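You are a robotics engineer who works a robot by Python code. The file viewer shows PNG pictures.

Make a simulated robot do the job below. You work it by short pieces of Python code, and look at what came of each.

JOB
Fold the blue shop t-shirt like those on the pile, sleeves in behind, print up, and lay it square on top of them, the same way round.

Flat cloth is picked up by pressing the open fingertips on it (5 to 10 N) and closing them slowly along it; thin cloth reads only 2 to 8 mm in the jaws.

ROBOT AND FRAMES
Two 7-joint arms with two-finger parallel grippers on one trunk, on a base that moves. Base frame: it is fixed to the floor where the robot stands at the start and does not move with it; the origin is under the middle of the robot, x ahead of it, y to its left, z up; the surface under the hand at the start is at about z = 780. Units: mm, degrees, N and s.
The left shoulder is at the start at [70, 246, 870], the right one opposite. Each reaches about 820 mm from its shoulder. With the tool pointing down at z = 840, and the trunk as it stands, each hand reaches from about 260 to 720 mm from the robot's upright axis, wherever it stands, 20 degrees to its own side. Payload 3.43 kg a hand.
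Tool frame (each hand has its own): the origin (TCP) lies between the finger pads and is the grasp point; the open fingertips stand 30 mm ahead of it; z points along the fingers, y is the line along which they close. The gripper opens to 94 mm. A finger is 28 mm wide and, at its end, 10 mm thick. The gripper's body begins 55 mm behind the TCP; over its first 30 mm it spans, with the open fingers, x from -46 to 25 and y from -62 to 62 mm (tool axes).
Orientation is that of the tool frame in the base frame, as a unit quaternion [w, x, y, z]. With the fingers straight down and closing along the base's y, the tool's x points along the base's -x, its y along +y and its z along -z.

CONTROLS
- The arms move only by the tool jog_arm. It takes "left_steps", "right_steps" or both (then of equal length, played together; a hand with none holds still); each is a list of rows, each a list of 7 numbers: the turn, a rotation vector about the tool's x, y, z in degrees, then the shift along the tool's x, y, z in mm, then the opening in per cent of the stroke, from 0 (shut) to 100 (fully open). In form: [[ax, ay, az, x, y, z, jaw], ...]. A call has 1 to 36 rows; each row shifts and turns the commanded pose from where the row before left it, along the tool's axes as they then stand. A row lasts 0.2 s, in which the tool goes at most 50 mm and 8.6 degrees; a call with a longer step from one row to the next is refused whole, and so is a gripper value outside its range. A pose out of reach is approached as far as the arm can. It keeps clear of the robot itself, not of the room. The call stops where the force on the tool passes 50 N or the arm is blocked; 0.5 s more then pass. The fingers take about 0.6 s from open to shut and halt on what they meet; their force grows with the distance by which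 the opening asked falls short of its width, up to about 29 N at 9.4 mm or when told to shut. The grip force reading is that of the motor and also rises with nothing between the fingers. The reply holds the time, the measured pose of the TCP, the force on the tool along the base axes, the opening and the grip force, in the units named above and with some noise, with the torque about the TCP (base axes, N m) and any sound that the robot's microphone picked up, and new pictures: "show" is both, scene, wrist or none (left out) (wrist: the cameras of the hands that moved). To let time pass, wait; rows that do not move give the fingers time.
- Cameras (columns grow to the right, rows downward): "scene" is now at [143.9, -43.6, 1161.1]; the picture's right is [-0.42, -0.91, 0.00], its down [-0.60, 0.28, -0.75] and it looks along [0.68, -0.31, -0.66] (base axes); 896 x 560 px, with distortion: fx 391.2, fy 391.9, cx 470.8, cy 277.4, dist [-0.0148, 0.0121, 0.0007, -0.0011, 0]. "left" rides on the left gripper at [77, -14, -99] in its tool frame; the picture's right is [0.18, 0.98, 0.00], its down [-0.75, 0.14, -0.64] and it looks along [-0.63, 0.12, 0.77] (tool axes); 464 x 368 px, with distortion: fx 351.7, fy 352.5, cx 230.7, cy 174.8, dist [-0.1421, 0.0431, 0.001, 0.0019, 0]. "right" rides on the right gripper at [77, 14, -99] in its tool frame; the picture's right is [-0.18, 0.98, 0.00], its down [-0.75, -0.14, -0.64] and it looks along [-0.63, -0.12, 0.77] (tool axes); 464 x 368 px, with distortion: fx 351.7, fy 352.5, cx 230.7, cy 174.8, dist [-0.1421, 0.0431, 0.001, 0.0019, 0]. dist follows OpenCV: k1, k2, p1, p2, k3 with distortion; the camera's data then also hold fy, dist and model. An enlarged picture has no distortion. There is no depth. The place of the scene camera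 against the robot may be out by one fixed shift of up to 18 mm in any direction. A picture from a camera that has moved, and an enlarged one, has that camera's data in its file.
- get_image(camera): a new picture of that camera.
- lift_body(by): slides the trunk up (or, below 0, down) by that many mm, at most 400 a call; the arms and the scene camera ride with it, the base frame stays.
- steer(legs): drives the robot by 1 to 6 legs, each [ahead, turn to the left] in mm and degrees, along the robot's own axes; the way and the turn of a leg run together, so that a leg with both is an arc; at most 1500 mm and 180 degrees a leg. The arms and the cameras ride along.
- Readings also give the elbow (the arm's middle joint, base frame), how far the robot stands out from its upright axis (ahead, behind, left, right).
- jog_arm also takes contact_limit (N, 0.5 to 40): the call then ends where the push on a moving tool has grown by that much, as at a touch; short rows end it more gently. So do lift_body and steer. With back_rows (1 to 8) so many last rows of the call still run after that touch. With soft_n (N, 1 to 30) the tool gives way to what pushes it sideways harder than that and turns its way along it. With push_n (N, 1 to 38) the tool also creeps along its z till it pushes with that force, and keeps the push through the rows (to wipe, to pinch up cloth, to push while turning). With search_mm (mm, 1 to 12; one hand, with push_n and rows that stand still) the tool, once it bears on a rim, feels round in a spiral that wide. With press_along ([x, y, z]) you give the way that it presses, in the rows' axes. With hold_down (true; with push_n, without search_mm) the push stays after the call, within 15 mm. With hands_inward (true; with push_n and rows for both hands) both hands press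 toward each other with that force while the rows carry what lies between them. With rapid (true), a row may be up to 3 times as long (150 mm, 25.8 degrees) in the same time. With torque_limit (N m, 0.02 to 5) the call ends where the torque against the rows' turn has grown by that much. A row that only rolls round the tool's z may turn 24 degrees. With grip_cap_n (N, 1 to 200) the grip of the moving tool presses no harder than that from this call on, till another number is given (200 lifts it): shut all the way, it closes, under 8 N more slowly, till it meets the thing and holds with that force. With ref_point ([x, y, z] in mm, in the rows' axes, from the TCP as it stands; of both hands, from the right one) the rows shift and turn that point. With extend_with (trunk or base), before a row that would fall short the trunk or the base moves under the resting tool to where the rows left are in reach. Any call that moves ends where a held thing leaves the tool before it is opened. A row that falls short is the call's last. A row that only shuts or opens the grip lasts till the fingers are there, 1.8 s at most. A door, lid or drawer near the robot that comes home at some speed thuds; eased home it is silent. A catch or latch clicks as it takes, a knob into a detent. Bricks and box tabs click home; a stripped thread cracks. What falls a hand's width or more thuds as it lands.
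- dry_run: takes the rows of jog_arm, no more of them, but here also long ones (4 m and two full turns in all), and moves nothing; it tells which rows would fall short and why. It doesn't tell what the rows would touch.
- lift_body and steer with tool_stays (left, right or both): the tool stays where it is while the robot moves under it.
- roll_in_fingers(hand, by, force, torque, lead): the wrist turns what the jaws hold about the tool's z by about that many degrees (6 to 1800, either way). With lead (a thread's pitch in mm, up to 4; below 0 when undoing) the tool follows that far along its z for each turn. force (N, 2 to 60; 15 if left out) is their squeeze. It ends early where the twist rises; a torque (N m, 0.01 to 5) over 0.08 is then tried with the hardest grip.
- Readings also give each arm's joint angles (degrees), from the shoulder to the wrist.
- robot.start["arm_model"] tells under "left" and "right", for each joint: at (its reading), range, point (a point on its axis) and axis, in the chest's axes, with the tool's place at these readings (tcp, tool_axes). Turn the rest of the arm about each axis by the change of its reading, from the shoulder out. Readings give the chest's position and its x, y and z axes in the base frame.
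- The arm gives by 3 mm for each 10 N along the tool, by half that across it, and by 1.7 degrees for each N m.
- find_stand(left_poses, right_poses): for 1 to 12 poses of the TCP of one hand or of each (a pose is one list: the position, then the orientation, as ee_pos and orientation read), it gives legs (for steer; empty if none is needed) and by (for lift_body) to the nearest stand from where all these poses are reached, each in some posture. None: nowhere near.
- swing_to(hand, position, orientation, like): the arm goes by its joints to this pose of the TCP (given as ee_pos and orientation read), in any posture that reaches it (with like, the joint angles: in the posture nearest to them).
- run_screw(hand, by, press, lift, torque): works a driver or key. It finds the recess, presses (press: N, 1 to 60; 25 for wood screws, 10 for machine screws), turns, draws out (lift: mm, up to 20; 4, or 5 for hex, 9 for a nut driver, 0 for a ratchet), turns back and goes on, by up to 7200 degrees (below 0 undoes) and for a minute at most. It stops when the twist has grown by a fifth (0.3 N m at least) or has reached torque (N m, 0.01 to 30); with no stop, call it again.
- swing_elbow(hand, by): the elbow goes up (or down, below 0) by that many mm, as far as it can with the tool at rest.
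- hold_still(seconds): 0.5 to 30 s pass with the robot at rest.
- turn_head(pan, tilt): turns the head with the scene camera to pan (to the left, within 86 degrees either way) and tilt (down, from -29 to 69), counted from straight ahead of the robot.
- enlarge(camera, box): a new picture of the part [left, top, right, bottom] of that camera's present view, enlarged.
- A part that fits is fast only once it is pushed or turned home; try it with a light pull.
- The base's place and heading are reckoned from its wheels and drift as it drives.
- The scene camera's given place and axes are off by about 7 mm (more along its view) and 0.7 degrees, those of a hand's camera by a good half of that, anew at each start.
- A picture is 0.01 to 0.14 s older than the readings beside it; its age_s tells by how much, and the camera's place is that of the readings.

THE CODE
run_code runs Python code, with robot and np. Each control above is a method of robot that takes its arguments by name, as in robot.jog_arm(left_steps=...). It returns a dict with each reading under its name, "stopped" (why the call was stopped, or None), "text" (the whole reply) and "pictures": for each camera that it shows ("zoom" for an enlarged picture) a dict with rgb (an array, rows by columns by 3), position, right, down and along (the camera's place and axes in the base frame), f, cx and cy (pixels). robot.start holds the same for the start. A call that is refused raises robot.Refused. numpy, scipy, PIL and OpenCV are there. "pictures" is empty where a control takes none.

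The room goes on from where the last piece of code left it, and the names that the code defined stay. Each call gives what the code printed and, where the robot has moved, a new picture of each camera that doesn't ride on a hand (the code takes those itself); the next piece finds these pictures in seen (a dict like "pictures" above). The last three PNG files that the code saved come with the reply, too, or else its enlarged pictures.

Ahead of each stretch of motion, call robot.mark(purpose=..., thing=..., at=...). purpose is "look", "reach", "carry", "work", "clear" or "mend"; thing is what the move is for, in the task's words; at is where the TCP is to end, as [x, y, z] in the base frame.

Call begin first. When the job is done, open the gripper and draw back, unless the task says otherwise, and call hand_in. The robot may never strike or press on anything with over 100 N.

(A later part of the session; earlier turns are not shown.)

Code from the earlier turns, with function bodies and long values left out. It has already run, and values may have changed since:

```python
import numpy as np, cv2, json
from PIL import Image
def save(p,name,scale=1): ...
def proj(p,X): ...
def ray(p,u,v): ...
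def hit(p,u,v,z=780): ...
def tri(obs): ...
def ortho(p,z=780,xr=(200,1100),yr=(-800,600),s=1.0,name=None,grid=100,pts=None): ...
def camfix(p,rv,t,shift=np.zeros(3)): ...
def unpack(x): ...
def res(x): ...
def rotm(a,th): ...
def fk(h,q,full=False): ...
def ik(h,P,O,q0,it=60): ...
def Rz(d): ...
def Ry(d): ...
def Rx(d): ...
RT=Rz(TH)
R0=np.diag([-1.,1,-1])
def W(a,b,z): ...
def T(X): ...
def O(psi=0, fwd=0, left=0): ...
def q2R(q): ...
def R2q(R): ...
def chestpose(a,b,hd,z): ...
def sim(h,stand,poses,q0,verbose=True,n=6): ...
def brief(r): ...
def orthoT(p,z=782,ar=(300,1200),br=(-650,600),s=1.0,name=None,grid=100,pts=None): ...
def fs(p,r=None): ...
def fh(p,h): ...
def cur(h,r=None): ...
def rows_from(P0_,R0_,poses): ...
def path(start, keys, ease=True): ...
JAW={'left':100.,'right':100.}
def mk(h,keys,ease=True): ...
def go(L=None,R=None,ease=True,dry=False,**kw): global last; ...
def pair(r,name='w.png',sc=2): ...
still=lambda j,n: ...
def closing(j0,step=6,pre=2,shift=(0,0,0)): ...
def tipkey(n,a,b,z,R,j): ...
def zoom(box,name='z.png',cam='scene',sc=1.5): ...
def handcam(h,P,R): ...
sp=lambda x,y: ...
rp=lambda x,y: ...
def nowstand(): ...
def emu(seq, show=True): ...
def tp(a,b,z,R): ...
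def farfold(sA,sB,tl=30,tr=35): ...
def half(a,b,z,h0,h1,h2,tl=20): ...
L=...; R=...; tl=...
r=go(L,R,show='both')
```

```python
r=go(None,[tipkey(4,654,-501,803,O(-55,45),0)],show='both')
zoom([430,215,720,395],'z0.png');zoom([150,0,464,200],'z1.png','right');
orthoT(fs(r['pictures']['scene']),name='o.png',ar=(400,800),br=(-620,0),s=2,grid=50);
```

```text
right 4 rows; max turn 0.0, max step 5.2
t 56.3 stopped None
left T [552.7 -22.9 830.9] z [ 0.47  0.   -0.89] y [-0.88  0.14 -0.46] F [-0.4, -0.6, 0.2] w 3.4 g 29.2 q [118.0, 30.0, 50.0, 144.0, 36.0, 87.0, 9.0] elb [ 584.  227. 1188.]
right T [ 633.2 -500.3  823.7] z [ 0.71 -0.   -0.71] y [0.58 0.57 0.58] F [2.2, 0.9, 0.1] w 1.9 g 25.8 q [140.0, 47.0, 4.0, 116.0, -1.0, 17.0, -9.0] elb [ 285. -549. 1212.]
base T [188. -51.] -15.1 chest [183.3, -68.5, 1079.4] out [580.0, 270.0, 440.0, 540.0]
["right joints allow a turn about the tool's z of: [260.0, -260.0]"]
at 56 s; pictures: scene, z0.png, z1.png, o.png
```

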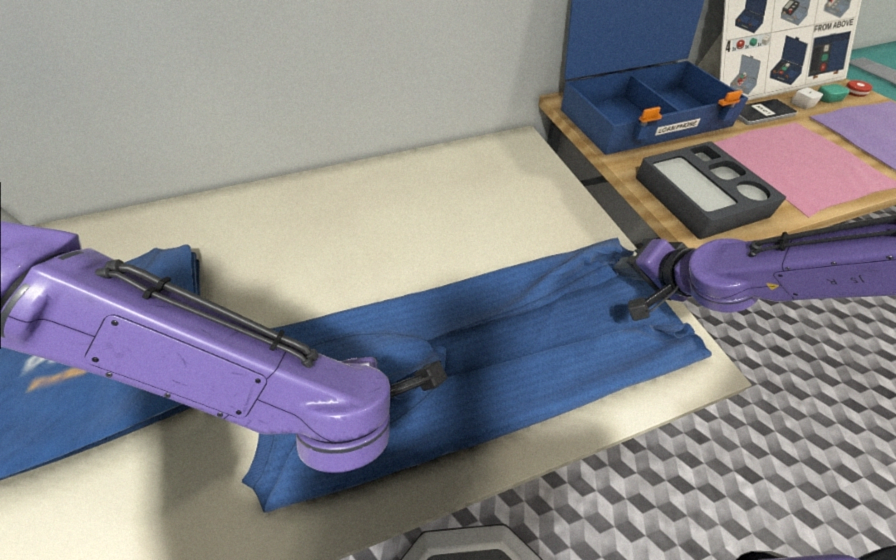

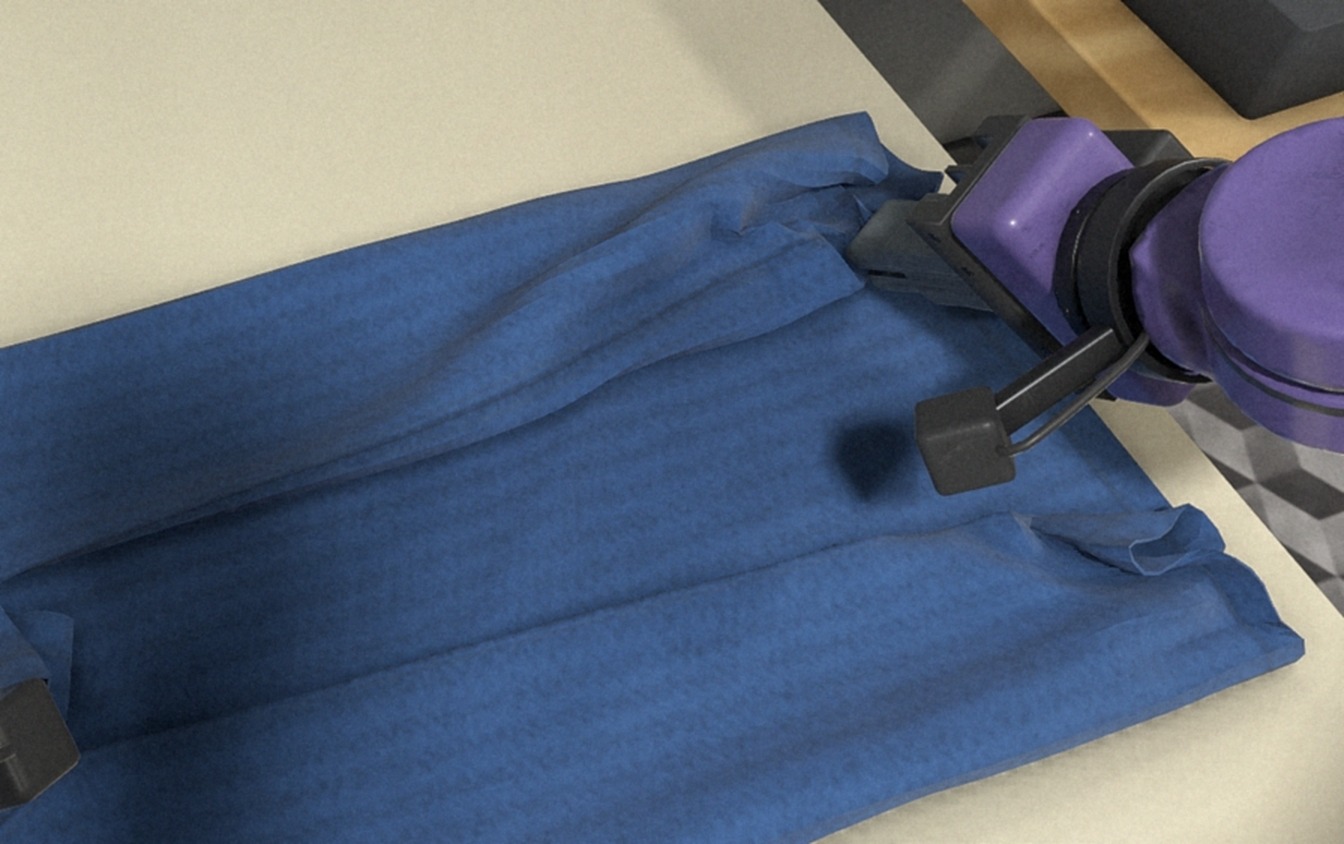

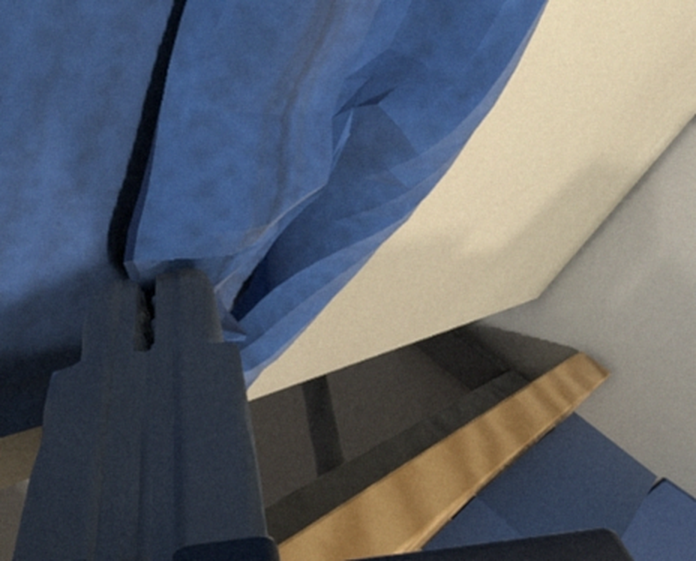

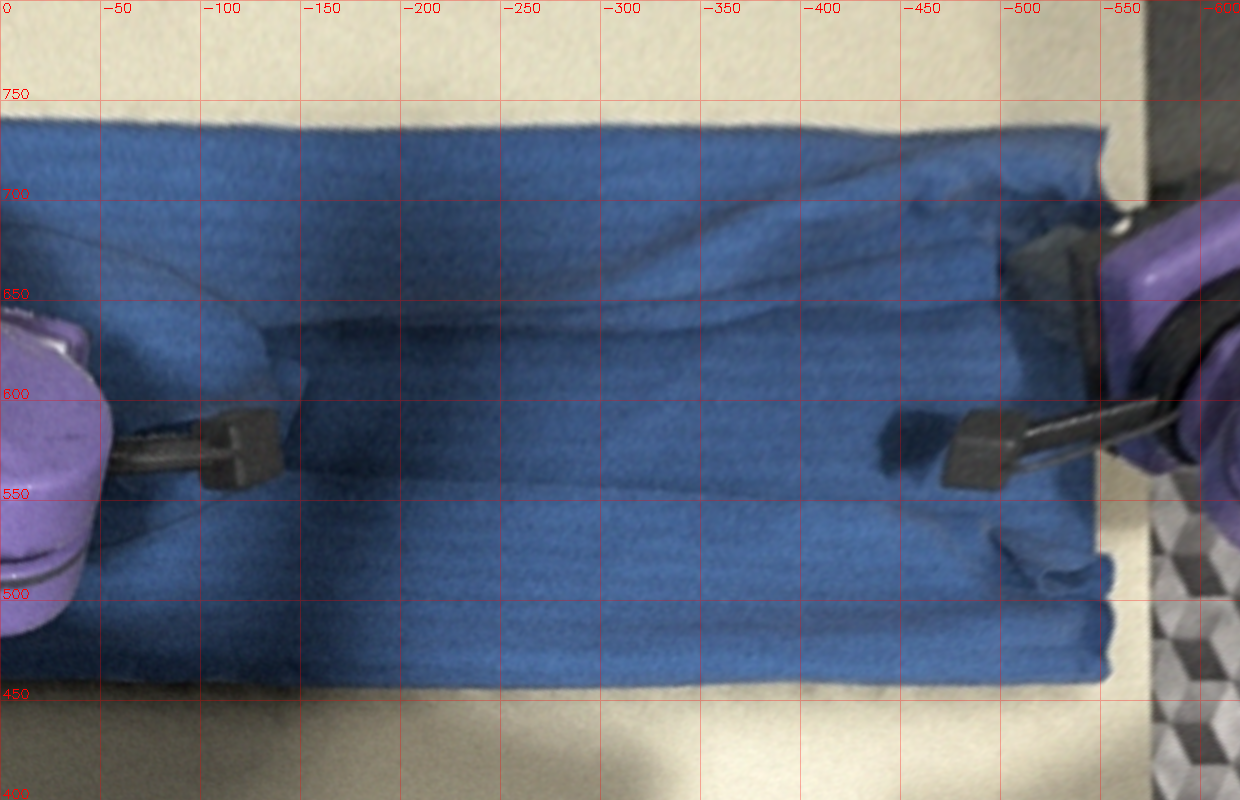

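```python
r=go([tipkey(3,556,-22,804,O(82,23),0)],[tipkey(3,634,-503,801,O(-55,45),0)])
robot.mark(purpose='clear',thing='far side of the blue t-shirt',at=W(530,-30,930).round(0).tolist())
L=[tipkey(2,554,-22,805,O(82,21),22),tipkey(4,505,-25,806,O(80,3),30),tipkey(5,530,-45,900,O(55,0),50)]
R=[tipkey(2,633,-503,806,O(-55,43),18),tipkey(4,600,-512,815,O(-50,28),30),tipkey(5,560,-500,900,O(-35,5),50)]
go(L,R,dry=True)
r=go(L,R,show='both');pair(r)
orthoT(fs(r['pictures']['scene']),name='o.png',ar=(350,850),br=(-620,250),s=1.6,grid=50);
```

```text
left 3 rows; max turn 1.6, max step 2.8
right 3 rows; max turn 0.0, max step 6.9
t 57.7 stopped None
left T [544.6 -21.5 831.3] z [ 0.39 -0.   -0.92] y [-0.91  0.14 -0.39] F [0.3, -0.3, 0.8] w 3.4 g 28.8 q [118.0, 32.0, 52.0, 144.0, 41.0, 84.0, 6.0] elb [ 582.  241. 1184.]
right T [ 612.  -503.1  821.8] z [ 0.71  0.01 -0.71] y [0.58 0.57 0.58] F [2.4, 1.1, -0.1] w 1.9 g 26.3 q [144.0, 51.0, -0.0, 120.0, -4.0, 17.0, -10.0] elb [ 263. -557. 1209.]
base T [188. -51.] -15.1 chest [183.6, -68.4, 1079.4] out [560.0, 270.0, 460.0, 550.0]
["left joints allow a turn about the tool's z of: [0.0, 0.0]", "right joints allow a turn about the tool's z of: [260.0, -250.0]"]
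left 11 rows; max turn 5.0, max step 30.9
right 11 rows; max turn 5.5, max step 25.7
every row is in reach
left 11 rows; max turn 5.0, max step 30.9
right 11 rows; max turn 5.5, max step 25.7
t 61.5 stopped None
left T [528.  -44.2 930.6] z [ 0.  0. -1.] y [-0.82  0.57 -0.  ] F [0.3, 0.2, -0.6] w 47.5 g 0.1 q [125.0, 40.0, 67.0, 134.0, 84.0, 88.0, -50.0] elb [ 558.  279. 1206.]
right T [ 557.4 -498.9  929.9] z [ 0.09 -0.01 -1.  ] y [0.58 0.82 0.04] F [0.3, 0.4, 0.1] w 47.5 g 0.1 q [158.0, 4.0, -14.0, 112.0, 17.0, -47.0, 15.0] elb [ 318. -369. 1335.]
base T [188. -51.] -15.1 chest [183.4, -68.3, 1079.4] out [510.0, 270.0, 480.0, 400.0]
["left joints allow a turn about the tool's z of: [120.0, -220.0]", "right joints allow a turn about the tool's z of: [120.0, -250.0]"]
at 61 s; pictures: scene, w.png, o.png
```

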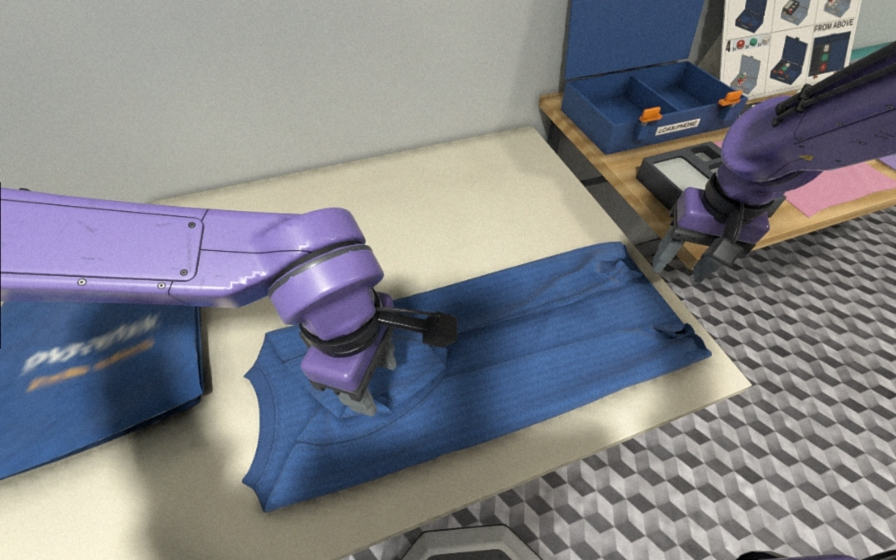

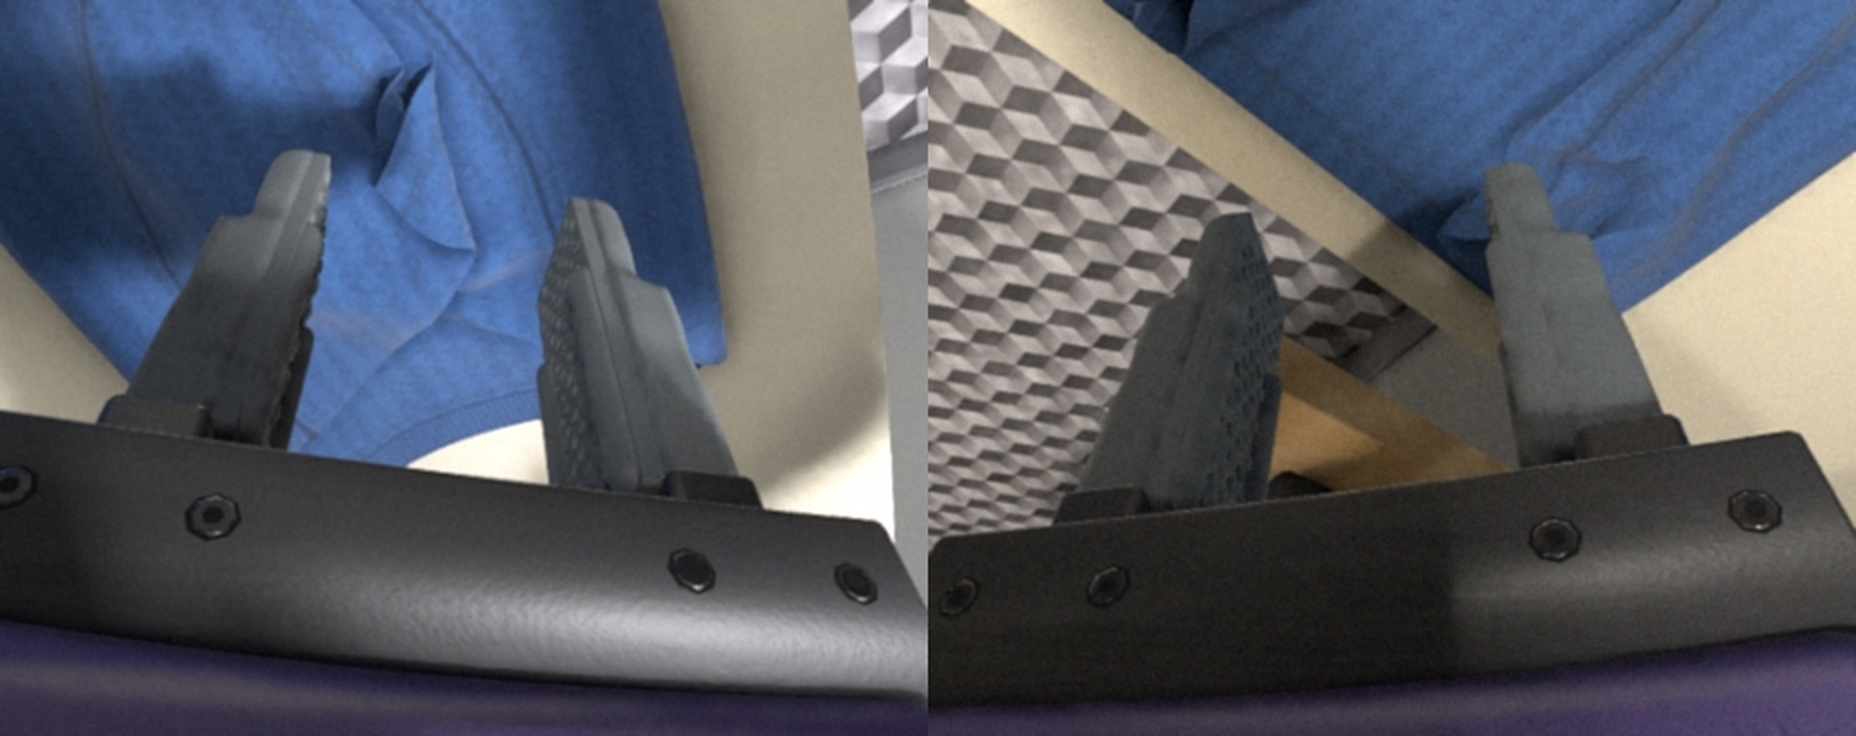

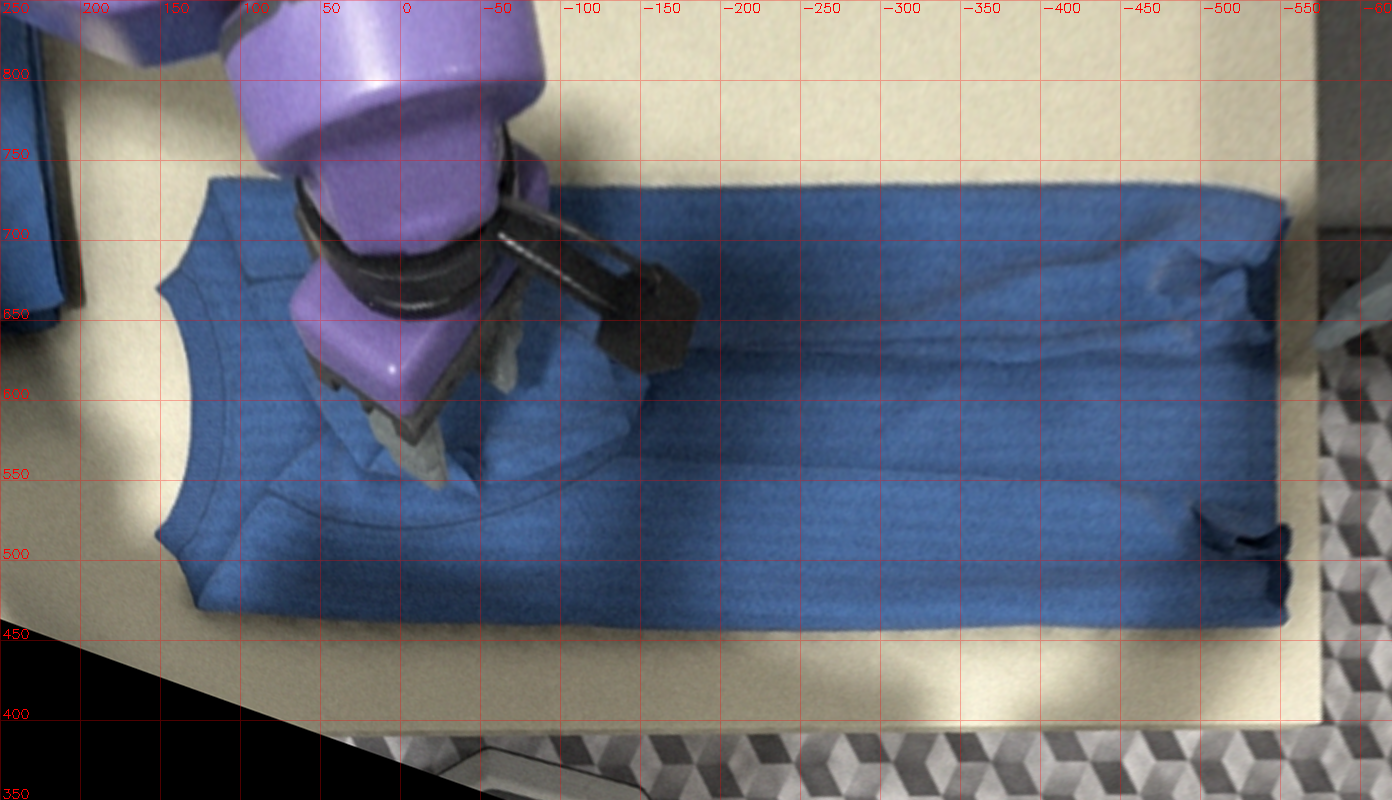

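```python
def half2(a,b,z,h0,h2,bt,tl):
    s0,s2=(a,b,h0,z),(a,b,h2,z);sm=(a,b,(h0+h2)/2,z)
    k=lambda s,bb,zz,t:(s,tp(697,bb,zz,O(0,0,t)),tp(490,bb,zz,O(0,0,t)))
    return [k(s0,-507,830,0),k(s0,-507,785,0),k(s0,-450,900,0),k(s0,bt,985,0),k(sm,bt,985,0),k(s2,bt,985,0),k(s2,-190,1000,-5),k(s2,-50,940,-tl*.7),k(s2,61,808,-tl),k(s2,115,808,-5),k(s2,50,900,0),k(s2,-200,850,0),k(s2,-200,790,0),k(s2,-150,1000,0)]
for args in ((188,-51,1080,-60,0,-330,25),(188,-51,1080,-60,-8,-330,25),(188,-51,1080,-60,0,-280,25),(188,-51,1080,-60,8,-280,25)):
    print(args);emu(half2(*args))
PH=7.3
def pl(u,v): # pile frame: u from near edge, v left of the middle
    c=T([652,266])[:2];return c+Rz(PH)[:2,:2]@np.array([u,v])
def OP(fwd,psi=90): return RT@Rz(PH)@Ry(-fwd)@Rz(psi)@R0
print(pl(0,0),pl(340,0),pl(340,140))
def lay(s,f0=55):
    k=lambda u,z,f:(s,tp(*pl(u,95),z,OP(f)),tp(*pl(u,-95),z,OP(f)))
    return [k(200,1180,30),k(350,1170,f0),k(340,1130,f0),k(200,1030,f0),k(80,900,f0),k(20,825,60),k(-40,830,60)]
for s in ((290,20,35,1180),(280,10,30,1180),(270,20,40,1180),(290,50,30,1180),(290,50,25,1130)):
    print(s);emu(lay(s))
```

```text
(188, -51, 1080, -60, 0, -330, 25)
left hand would fall short: row 6, 7 (row 6: the arm would meet the robot's body; short by 161.0 mm and 16.0 degrees; another posture of the arm reaches the last pose; with extend_with the robot looks for a place from which the rows are in reach)
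right hand would fall short: row 9, 12 (row 9: the arm would meet the robot's body; short by 55.0 mm and 2.0 degrees; another posture of the arm reaches the last pose; with extend_with the robot looks for a place from which the rows are in reach)
(188, -51, 1080, -60, -8, -330, 25)
left hand would fall short: row 6, 7 (row 6: the arm would meet the robot's body; short by 91.0 mm and 9.0 degrees; another posture of the arm reaches the last pose; with extend_with the robot looks for a place from which the rows are in reach)
right hand would fall short: row 9, 10 (row 9: the arm would meet the robot's body; short by 120.0 mm and 5.0 degrees; another posture of the arm reaches the last pose; with extend_with the robot looks for a place from which the rows are in reach)
(188, -51, 1080, -60, 0, -280, 25)
left hand would fall short: row 6, 7 (row 6: the arm would meet the robot's body; short by 89.0 mm and 9.0 degrees; another posture of the arm reaches the last pose; with extend_with the robot looks for a place from which the rows are in reach)
right hand would fall short: row 9, 12 (row 9: the arm would meet the robot's body; short by 65.0 mm and 3.0 degrees; another posture of the arm reaches the last pose; with extend_with the robot looks for a place from which the rows are in reach)
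(188, -51, 1080, -60, 8, -280, 25)
left hand would fall short: row 6, 7, 12, 13, 14 (row 6: the arm would meet the robot's body; short by 154.0 mm and 17.0 degrees; the last pose is in reach with the trunk moved by 50.0 mm; with extend_with the robot looks for a place from which the rows are in reach)
right hand would fall short: row 6, 7, 12, 13, 14 (row 6: joint 4 at its end (1 is at the shoulder); short by 49.0 mm and 8.0 degrees; another posture of the arm reaches the last pose; with extend_with the robot looks for a place from which the rows are in reach)
[622.93121345 328.35453904] [960.17532393 371.55650596] [942.38627873 510.42172793]
(290, 20, 35, 1180)
every row is in reach
(280, 10, 30, 1180)
every row is in reach
(270, 20, 40, 1180)
left hand would fall short: row 2, 3 (row 2: the arm is stretched; short by 56.0 mm and 9.0 degrees; another posture of the arm reaches the last pose; with extend_with the robot looks for a place from which the rows are in reach)
(290, 50, 30, 1180)
every row is in reach
(290, 50, 25, 1130)
left hand would fall short: row 7 (row 7: joint 4 at its end (1 is at the shoulder); short by 4.0 mm and 0.0 degrees; the last pose is in reach with the trunk moved by 50.0 mm; with extend_with the robot looks for a place from which the rows are in reach)
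right hand would fall short: row 7 (row 7: the arm would meet the robot's body; short by 8.0 mm and 0.0 degrees; the last pose is in reach with the trunk moved by 50.0 mm; with extend_with the robot looks for a place from which the rows are in reach)
at 61 s; pictures: scene
```

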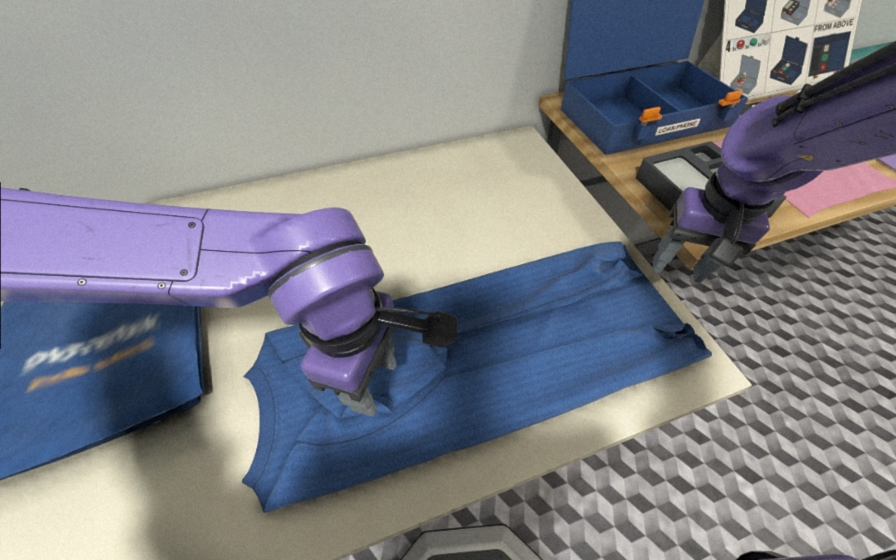

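```python
import re,itertools,time
def short(t):
    if 'every row' in t: return 'OK'
    return ' | '.join(m[0][0]+':'+m[1]+'/'+m[2][:22]+'/'+m[3] for m in re.findall(r'(left|right) hand would fall short: row ([\d, ]+) \(row \d+: ([^;]+); short by ([\d.]+)',t)) or t[:100]
def zarc(bb): return float(np.interp(bb,[-505,-450,-330,-220,-120,-50,10,61],[785,890,975,1000,975,935,880,808]))
def half3(a,b,z,h0,h2,bt,tl,a2=None,b2=None):
    a2=a if a2 is None else a2;b2=b if b2 is None else b2
    s0,s2=(a,b,h0,z),(a2,b2,h2,z);sm=((a+a2)/2,(b+b2)/2,(h0+h2)/2,z)
    k=lambda s,bb,zz,t:(s,tp(697,bb,zz,O(0,0,t)),tp(490,bb,zz,O(0,0,t)))
    return [k(s0,-507,830,0),k(s0,-507,785,0),k(s0,-450,890,0),k(s0,-330,975,0),k(s0,bt,zarc(bt),0),k(sm,bt,zarc(bt),0),k(s2,bt,zarc(bt),0),k(s2,-50,935,-tl*.7),k(s2,61,808,-tl),k(s2,110,808,0),k(s2,50,880,0),k(s2,-200,850,0),k(s2,-200,790,0),k(s2,-150,1000,0)]
t0=time.time()
for z,h2,bt,tl in itertools.product((1080,1160),(-10,0,8),(-220,-160),(0,15)):
    print(z,h2,bt,tl,short(emu(half3(188,-51,z,-62,h2,bt,tl),False)))
    if time.time()-t0>100: break
```

```text
1080 -10 -220 0 r:9/the arm would meet the/18.0
1080 -10 -220 15 r:9/the arm would meet the/96.0
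1080 -10 -160 0 r:5/the arm would meet the/28.0
1080 -10 -160 15 r:5/the arm would meet the/28.0
1080 0 -220 0 l:7/the arm would meet the/21.0 | r:12/joint 4 at its end (1 /7.0
1080 0 -220 15 l:7/the arm would meet the/21.0 | r:9, 12/the arm would meet the/8.0
1080 0 -160 0 r:5, 12/the arm would meet the/28.0
1080 0 -160 15 r:5, 12/the arm would meet the/28.0
1080 8 -220 0 l:7, 8, 12, 13, 14/the arm would meet the/81.0 | r:7, 12, 13, 14/joint 4 at its end (1 /7.0
1080 8 -220 15 l:7, 8, 12, 13, 14/the arm would meet the/81.0 | r:7, 12, 13, 14/joint 4 at its end (1 /7.0
1080 8 -160 0 l:7, 12, 13, 14/the arm would meet the/11.0 | r:5, 12, 13, 14/the arm would meet the/28.0
1080 8 -160 15 l:7, 12, 13, 14/the arm would meet the/11.0 | r:5, 12, 13, 14/the arm would meet the/28.0
1160 -10 -220 0 r:9/the arm would meet the/11.0
1160 -10 -220 15 r:9/the arm would meet the/127.0
1160 -10 -160 0 r:5/the arm would meet the/32.0
1160 -10 -160 15 r:5/the arm would meet the/32.0
1160 0 -220 0 r:7/joint 4 at its end (1 /6.0
1160 0 -220 15 r:7/joint 4 at its end (1 /6.0
1160 0 -160 0 r:5/the arm would meet the/32.0
1160 0 -160 15 r:5/the arm would meet the/32.0
1160 8 -220 0 l:7, 8, 12, 13, 14/the arm would meet the/66.0 | r:7, 8, 12, 13, 14/joint 4 at its end (1 /65.0
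1160 8 -220 15 l:7, 8, 12, 13, 14/the arm would meet the/66.0 | r:7, 8, 12, 13, 14/joint 4 at its end (1 /65.0
1160 8 -160 0 l:12, 13, 14/joint 2 at its end (1 /38.0 | r:5, 7, 12, 13, 14/the arm would meet the/32.0
1160 8 -160 15 l:12, 13, 14/joint 2 at its end (1 /38.0 | r:5, 7, 12, 13, 14/the arm would meet the/32.0
at 61 s; pictures: scene
```

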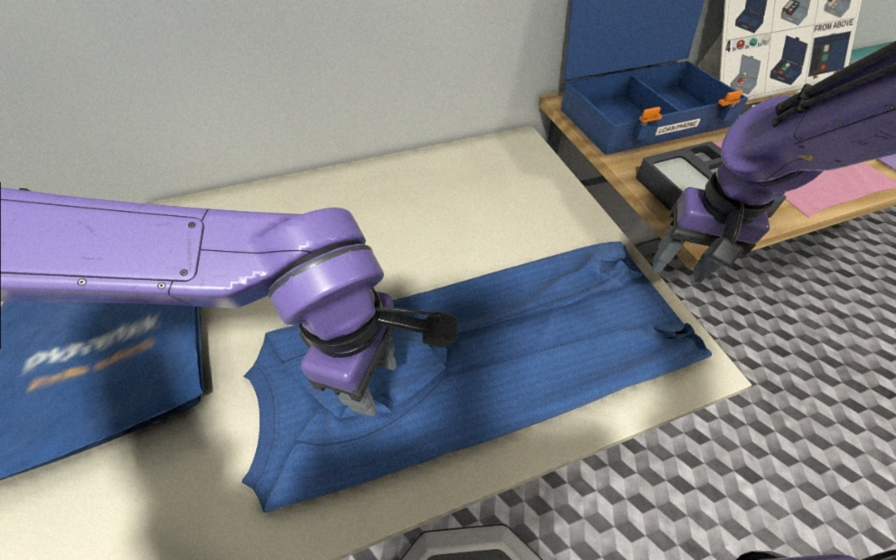

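```python
def arc_end(a,b,h,d,turn):
    th=np.radians(turn);ch=d*(np.sinc(th/2/np.pi));m=np.radians(h)+th/2
    return a+ch*np.cos(m),b+ch*np.sin(m),h+turn
for z,h2,d,bt,tl in itertools.product((1080,),(-10,-3),(-60,-100),(-260,-210),(15,28)):
    a2,b2,_=arc_end(188,-51,-61,d,h2+61)
    print(z,h2,d,bt,tl,(round(a2),round(b2)),short(emu(half3(188,-51,z,-61,h2,bt,tl,a2,b2),False)))
```

```text
1080 -10 -60 -260 15 (141, -17) l:7, 8/the arm would meet the/62.0 | r:9/the arm would meet the/53.0
1080 -10 -60 -260 28 (141, -17) l:7/the arm would meet the/62.0 | r:9/the arm would meet the/119.0
1080 -10 -60 -210 15 (141, -17) l:7/the arm would meet the/8.0 | r:9/the arm would meet the/53.0
1080 -10 -60 -210 28 (141, -17) l:7/the arm would meet the/8.0 | r:9/the arm would meet the/129.0
1080 -10 -100 -260 15 (109, 5) l:7, 8, 12, 13, 14/the arm is stretched/115.0 | r:9/the arm would meet the/11.0
1080 -10 -100 -260 28 (109, 5) l:7, 8, 12, 13, 14/the arm is stretched/115.0 | r:9/the arm would meet the/97.0
1080 -10 -100 -210 15 (109, 5) l:7, 8, 12, 13, 14/joint 2, 7 at its end /59.0 | r:9/the arm would meet the/20.0
1080 -10 -100 -210 28 (109, 5) l:7, 12, 13, 14/joint 2, 7 at its end /59.0 | r:9/the arm would meet the/97.0
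1080 -3 -60 -260 15 (139, -21) l:7, 8, 12, 13, 14/the arm would meet the/112.0
1080 -3 -60 -260 28 (139, -21) l:7, 8, 12, 13, 14/the arm would meet the/112.0 | r:9/the arm would meet the/65.0
1080 -3 -60 -210 15 (139, -21) l:7, 12, 13, 14/the arm would meet the/55.0
1080 -3 -60 -210 28 (139, -21) l:7, 12, 13, 14/the arm would meet the/55.0 | r:9/the arm would meet the/74.0
1080 -3 -100 -260 15 (107, 0) l:7, 8, 12, 13, 14/the arm would meet the/163.0
1080 -3 -100 -260 28 (107, 0) l:7, 8, 12, 13, 14/the arm would meet the/163.0 | r:9/the arm would meet the/42.0
1080 -3 -100 -210 15 (107, 0) l:7, 8, 12, 13, 14/the arm would meet the/104.0
1080 -3 -100 -210 28 (107, 0) l:7, 8, 12, 13, 14/the arm would meet the/104.0 | r:9/the arm would meet the/32.0
at 61 s; pictures: scene
```

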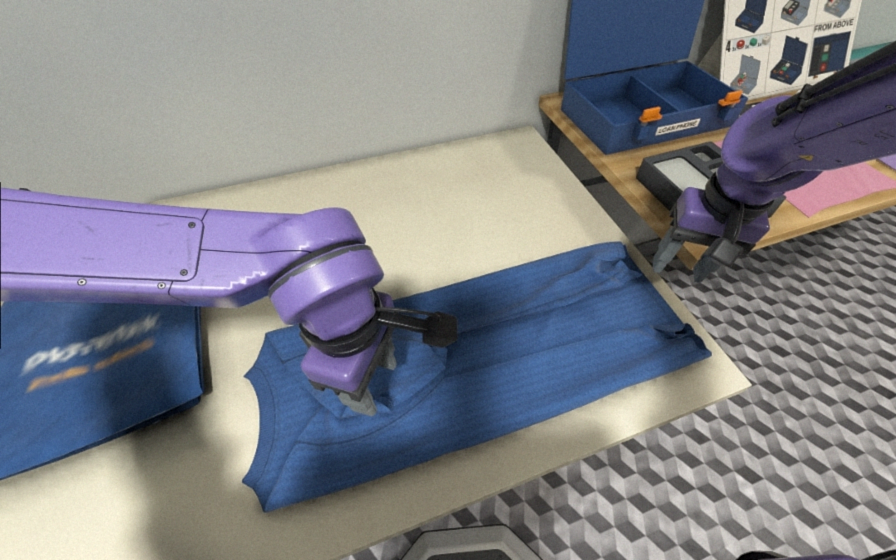

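```python
for z,h2,bt,tl in itertools.product((1080,1130),(-7,-4),(-215,-190),(0,10,18)):
    print(z,h2,bt,tl,short(emu(half3(188,-51,z,-60,h2,bt,tl),False)))
```

```text
1080 -7 -215 0 r:10/the arm would meet the/49.0
1080 -7 -215 10 r:9/the arm would meet the/53.0
1080 -7 -215 18 r:9/the arm would meet the/103.0
1080 -7 -190 0 r:10/the arm would meet the/49.0
1080 -7 -190 10 r:9/the arm would meet the/53.0
1080 -7 -190 18 r:9/the arm would meet the/107.0
1080 -4 -215 0 r:10/the arm would meet the/23.0
1080 -4 -215 10 r:9/the arm would meet the/21.0
1080 -4 -215 18 r:9/the arm would meet the/63.0
1080 -4 -190 0 r:10/the arm would meet the/35.0
1080 -4 -190 10 r:9/the arm would meet the/40.0
1080 -4 -190 18 r:9/the arm would meet the/75.0
1130 -7 -215 0 r:10/the arm would meet the/49.0
1130 -7 -215 10 r:9/the arm would meet the/73.0
1130 -7 -215 18 r:9/the arm would meet the/118.0
1130 -7 -190 0 r:9/the arm would meet the/20.0
1130 -7 -190 10 r:9/the arm would meet the/82.0
1130 -7 -190 18 r:9/the arm would meet the/124.0
1130 -4 -215 0 r:10/the arm would meet the/23.0
1130 -4 -215 10 r:9/the arm would meet the/53.0
1130 -4 -215 18 r:9/the arm would meet the/86.0
1130 -4 -190 0 r:10/the arm would meet the/34.0
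1130 -4 -190 10 r:9/the arm would meet the/52.0
1130 -4 -190 18 r:9/the arm would meet the/106.0
at 61 s; pictures: scene
```

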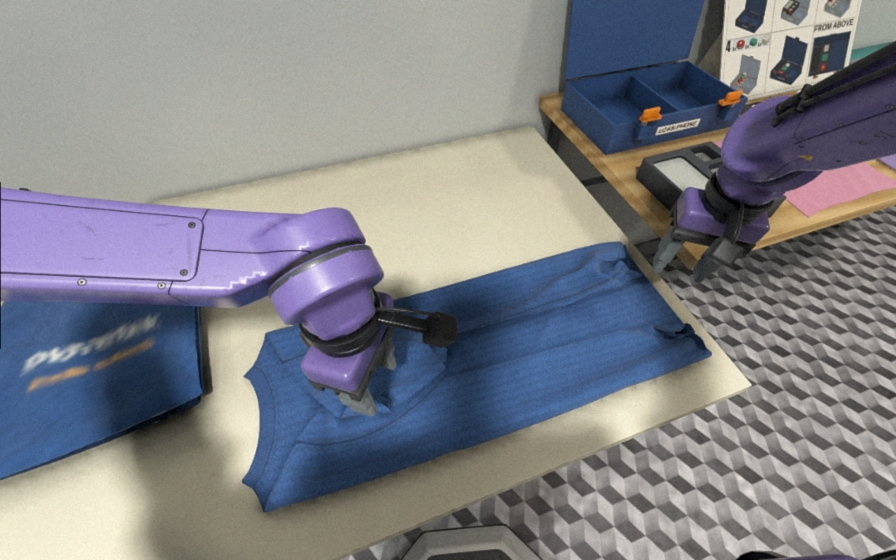

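```python
robot.mark(purpose='reach',thing='hem of the blue t-shirt',at=W(490,-507,815).round(0).tolist())
L=[(9,W(862,15,905),O(45),60)]
R=[(9,W(490,-507,890),O(0),60)]
r=go(L,R)
r=robot.steer(legs=[[0,-45]],tool_stays='right');last=r;brief(r)
orthoT(fs(r['pictures']['scene']),name='o.png',ar=(350,850),br=(-620,250),s=1.6,grid=50);
```

```text
left 9 rows; max turn 1.1, max step 37.8
right 9 rows; max turn 4.0, max step 8.8
t 64.1 stopped None
left T [862.7  14.8 904.7] z [ 0.   -0.01 -1.  ] y [-0.7   0.71 -0.01] F [0.7, -0.5, -0.3] w 56.6 g 0.0 q [110.0, 28.0, 56.0, 63.0, 89.0, 92.0, -121.0] elb [ 598.  215. 1154.]
right T [ 490.4 -507.6  889.3] z [-0.  0. -1.] y [-0.  1.  0.] F [0.2, 0.1, 0.0] w 56.2 g 0.1 q [160.0, 13.0, -16.0, 122.0, 0.0, -42.0, -15.0] elb [ 294. -408. 1333.]
base T [188. -51.] -15.1 chest [183.6, -68.5, 1079.9] out [690.0, 270.0, 440.0, 420.0]
["left joints allow a turn about the tool's z of: [50.0, -290.0]", "right joints allow a turn about the tool's z of: [160.0, -220.0]"]
t 70.4 stopped None
left T [ 756.6 -418.5  904.6] z [-0. -0. -1.] y [-0.11  0.99 -0.  ] F [0.4, -0.4, -0.5] w 56.6 g 0.0 q [109.0, 28.0, 56.0, 63.0, 89.0, 92.0, -121.0] elb [ 674.  -98. 1153.]
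right T [ 498.3 -502.1  889.9] z [ 0.    0.01 -1.  ] y [-0.02  1.    0.01] F [-0.5, 0.0, -0.1] w 56.2 g 0.0 q [132.0, -14.0, 22.0, 77.0, 9.0, -64.0, -7.0] elb [ 232. -385. 1247.]
base T [191. -49.] -53.5 chest [183.6, -68.3, 1079.9] out [690.0, 270.0, 440.0, 310.0]
['cut short: leg 1']
at 70 s; pictures: scene, o.png
```

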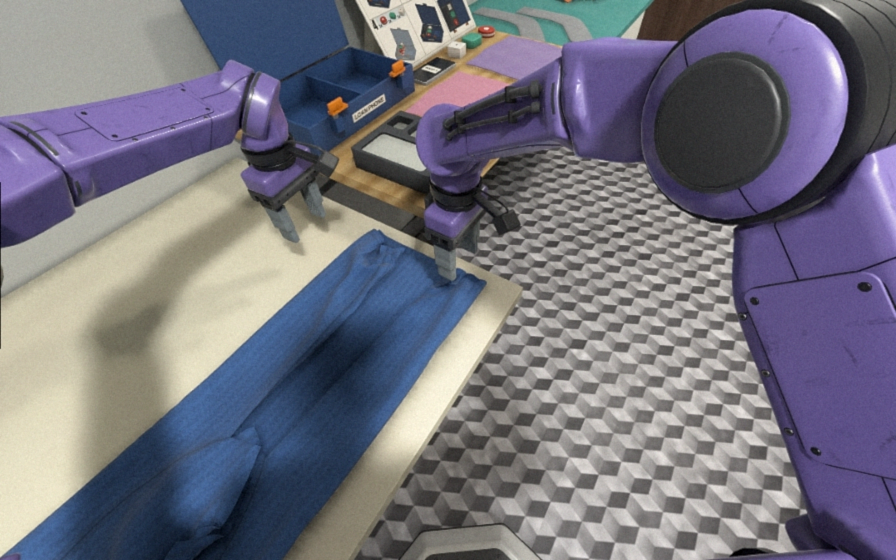

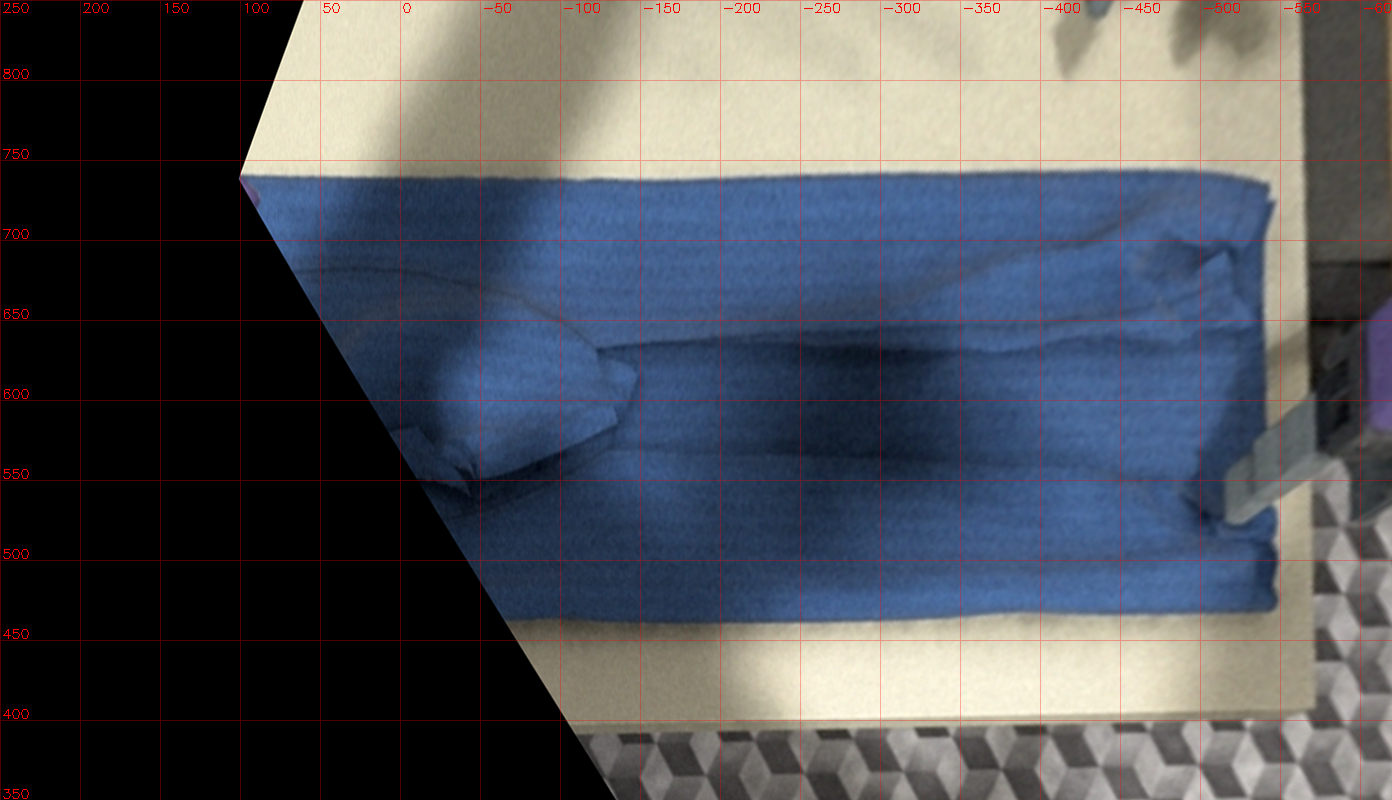

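```python
L=[(6,W(704,-499,845),O(0),60),(2,W(704,-499,812),O(0),60)]
R=[(6,W(500,-500,845),O(0),60),(2,W(500,-500,812),O(0),60)]
t=go(L,R,dry=True)['text']
if 'every row' in t:
    r=go(L[:1],R[:1],show='wrist');pair(r)
    a=orthoT(fh(r['pictures']['left'],'left'),z=785,ar=(600,800),br=(-600,-400),s=3,grid=50)
    b=orthoT(fh(r['pictures']['right'],'right'),z=785,ar=(400,600),br=(-600,-400),s=3,grid=50)
    Image.fromarray(np.hstack([a,b])).save('o.png')
```

```text
left 8 rows; max turn 1.0, max step 27.3
right 8 rows; max turn 0.2, max step 18.4
every row is in reach
left 6 rows; max turn 1.0, max step 18.9
right 6 rows; max turn 0.2, max step 7.5
t 72.2 stopped None
left T [ 704.3 -498.6  844.7] z [-0. -0. -1.] y [-0.  1. -0.] F [-0.2, -0.3, -0.1] w 56.6 g 0.0 q [97.0, 9.0, 59.0, 40.0, 91.0, 91.0, -128.0] elb [ 617. -180. 1099.]
right T [ 500.5 -500.1  844.8] z [-0.01  0.   -1.  ] y [0. 1. 0.] F [0.4, 0.2, 0.3] w 56.2 g 0.1 q [126.0, -13.0, 24.0, 75.0, 1.0, -60.0, -3.0] elb [ 240. -401. 1222.]
base T [191. -49.] -53.5 chest [183.7, -68.3, 1080.5] out [720.0, 270.0, 340.0, 310.0]
["left joints allow a turn about the tool's z of: [40.0, -300.0]", "right joints allow a turn about the tool's z of: [30.0, -210.0]"]
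at 72 s; pictures: scene, w.png, o.png
```

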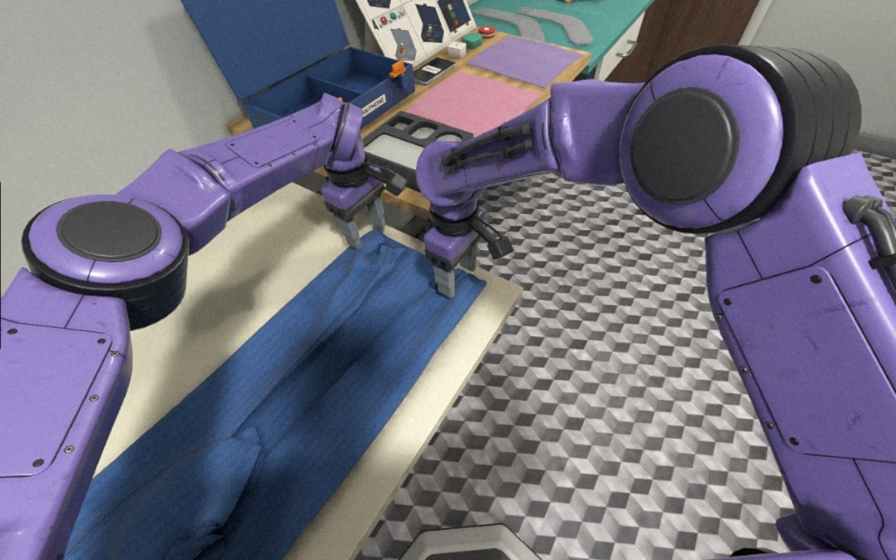

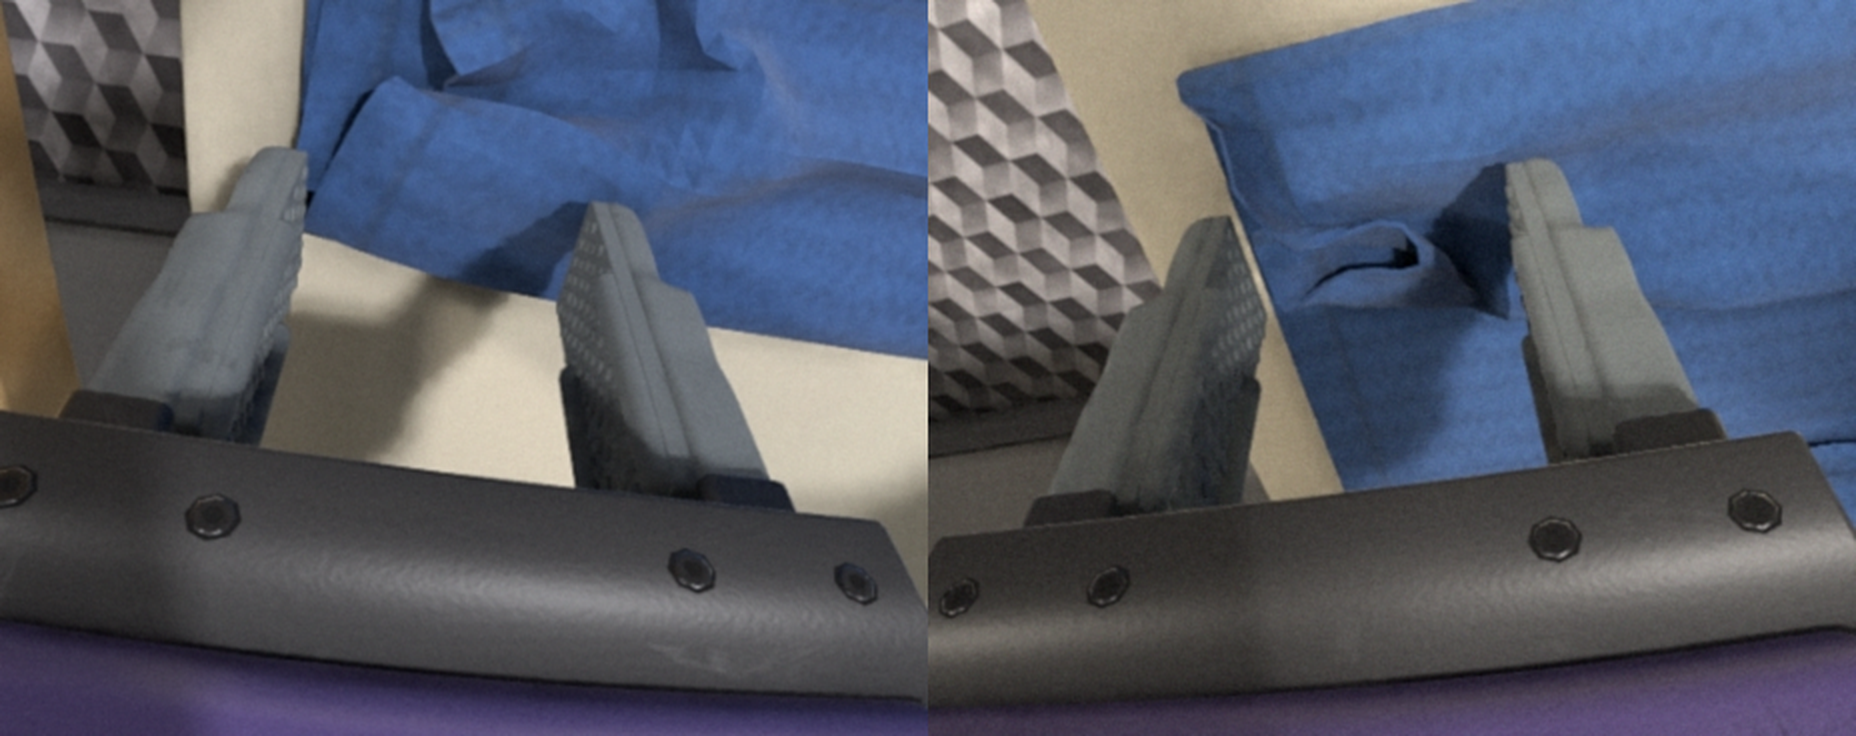

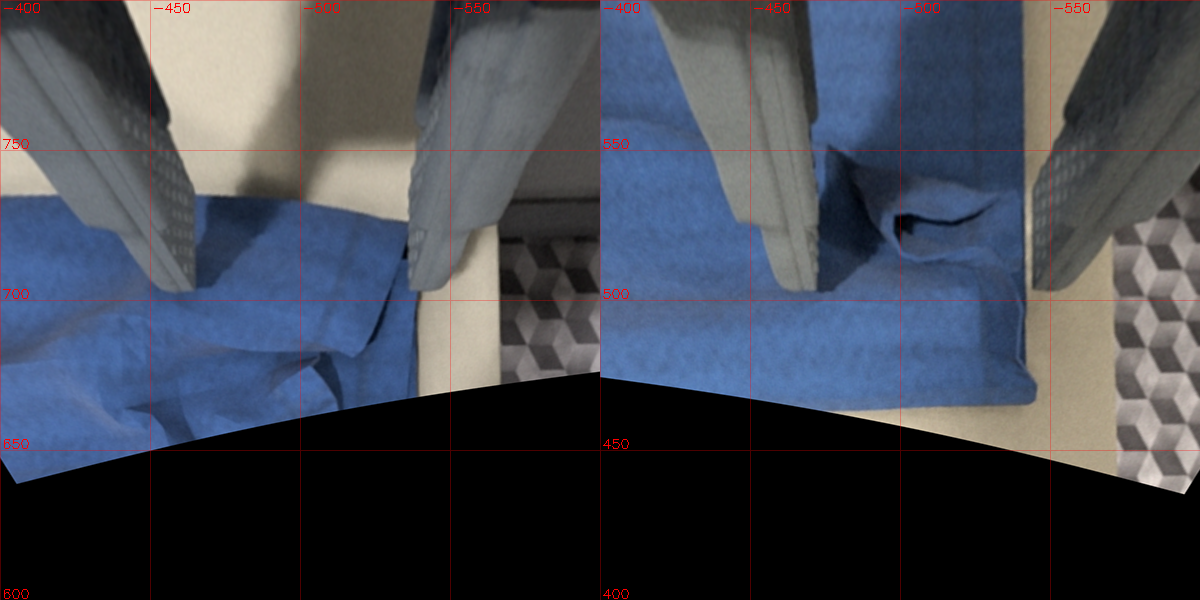

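```python
r=go([(3,W(702,-495,819),O(0),60)],[(3,W(496,-498,819),O(0),60)])
r=robot.jog_arm(left_steps=closing(60,pre=5),right_steps=closing(60,pre=5),push_n=7,show='both');last=r;JAW.update(left=0,right=0);brief(r);pair(r)
orthoT(fs(r['pictures']['scene']),name='o.png',ar=(350,850),br=(-620,250),s=1.6,grid=50);
```

```text
left 3 rows; max turn 0.1, max step 8.7
right 3 rows; max turn 0.1, max step 8.8
t 73.5 stopped None
left T [ 701.9 -495.2  819.7] z [-0.    0.01 -1.  ] y [0.   1.   0.01] F [-0.2, -0.6, -0.1] w 56.6 g 0.0 q [94.0, 9.0, 59.0, 40.0, 91.0, 89.0, -126.0] elb [ 618. -181. 1088.]
right T [ 495.4 -497.8  819. ] z [ 0.01  0.   -1.  ] y [0. 1. 0.] F [0.1, -0.4, 0.7] w 56.2 g 0.0 q [124.0, -14.0, 23.0, 77.0, -1.0, -55.0, -4.0] elb [ 245. -404. 1213.]
base T [191. -49.] -53.5 chest [183.6, -68.3, 1080.5] out [720.0, 270.0, 340.0, 310.0]
["left joints allow a turn about the tool's z of: [40.0, -300.0]", "right joints allow a turn about the tool's z of: [30.0, -200.0]"]
t 82.4 stopped None
left T [ 701.1 -494.7  813.6] z [ 0.  0. -1.] y [0. 1. 0.] F [0.1, -0.6, 7.1] w 8.7 g 8.7 q [94.0, 9.0, 59.0, 40.0, 91.0, 88.0, -126.0] elb [ 618. -181. 1083.]
right T [ 496.1 -497.1  816. ] z [ 0.   -0.01 -1.  ] y [ 0.    1.   -0.01] F [-0.1, 1.4, 7.9] w 9.1 g 28.8 q [123.0, -14.0, 22.0, 76.0, -1.0, -55.0, -4.0] elb [ 247. -404. 1209.]
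base T [191. -49.] -53.5 chest [182.4, -66.9, 1080.6] out [720.0, 270.0, 340.0, 310.0]
['left_mean force: [0.17, -0.41, 6.45]', 'right_mean force: [0.1, 0.99, 6.4]', "left joints allow a turn about the tool's z of: [40.0, -300.0]", "right joints allow a turn about the tool's z of: [30.0, -200.0]"]
at 82 s; pictures: scene, w.png, o.png
```

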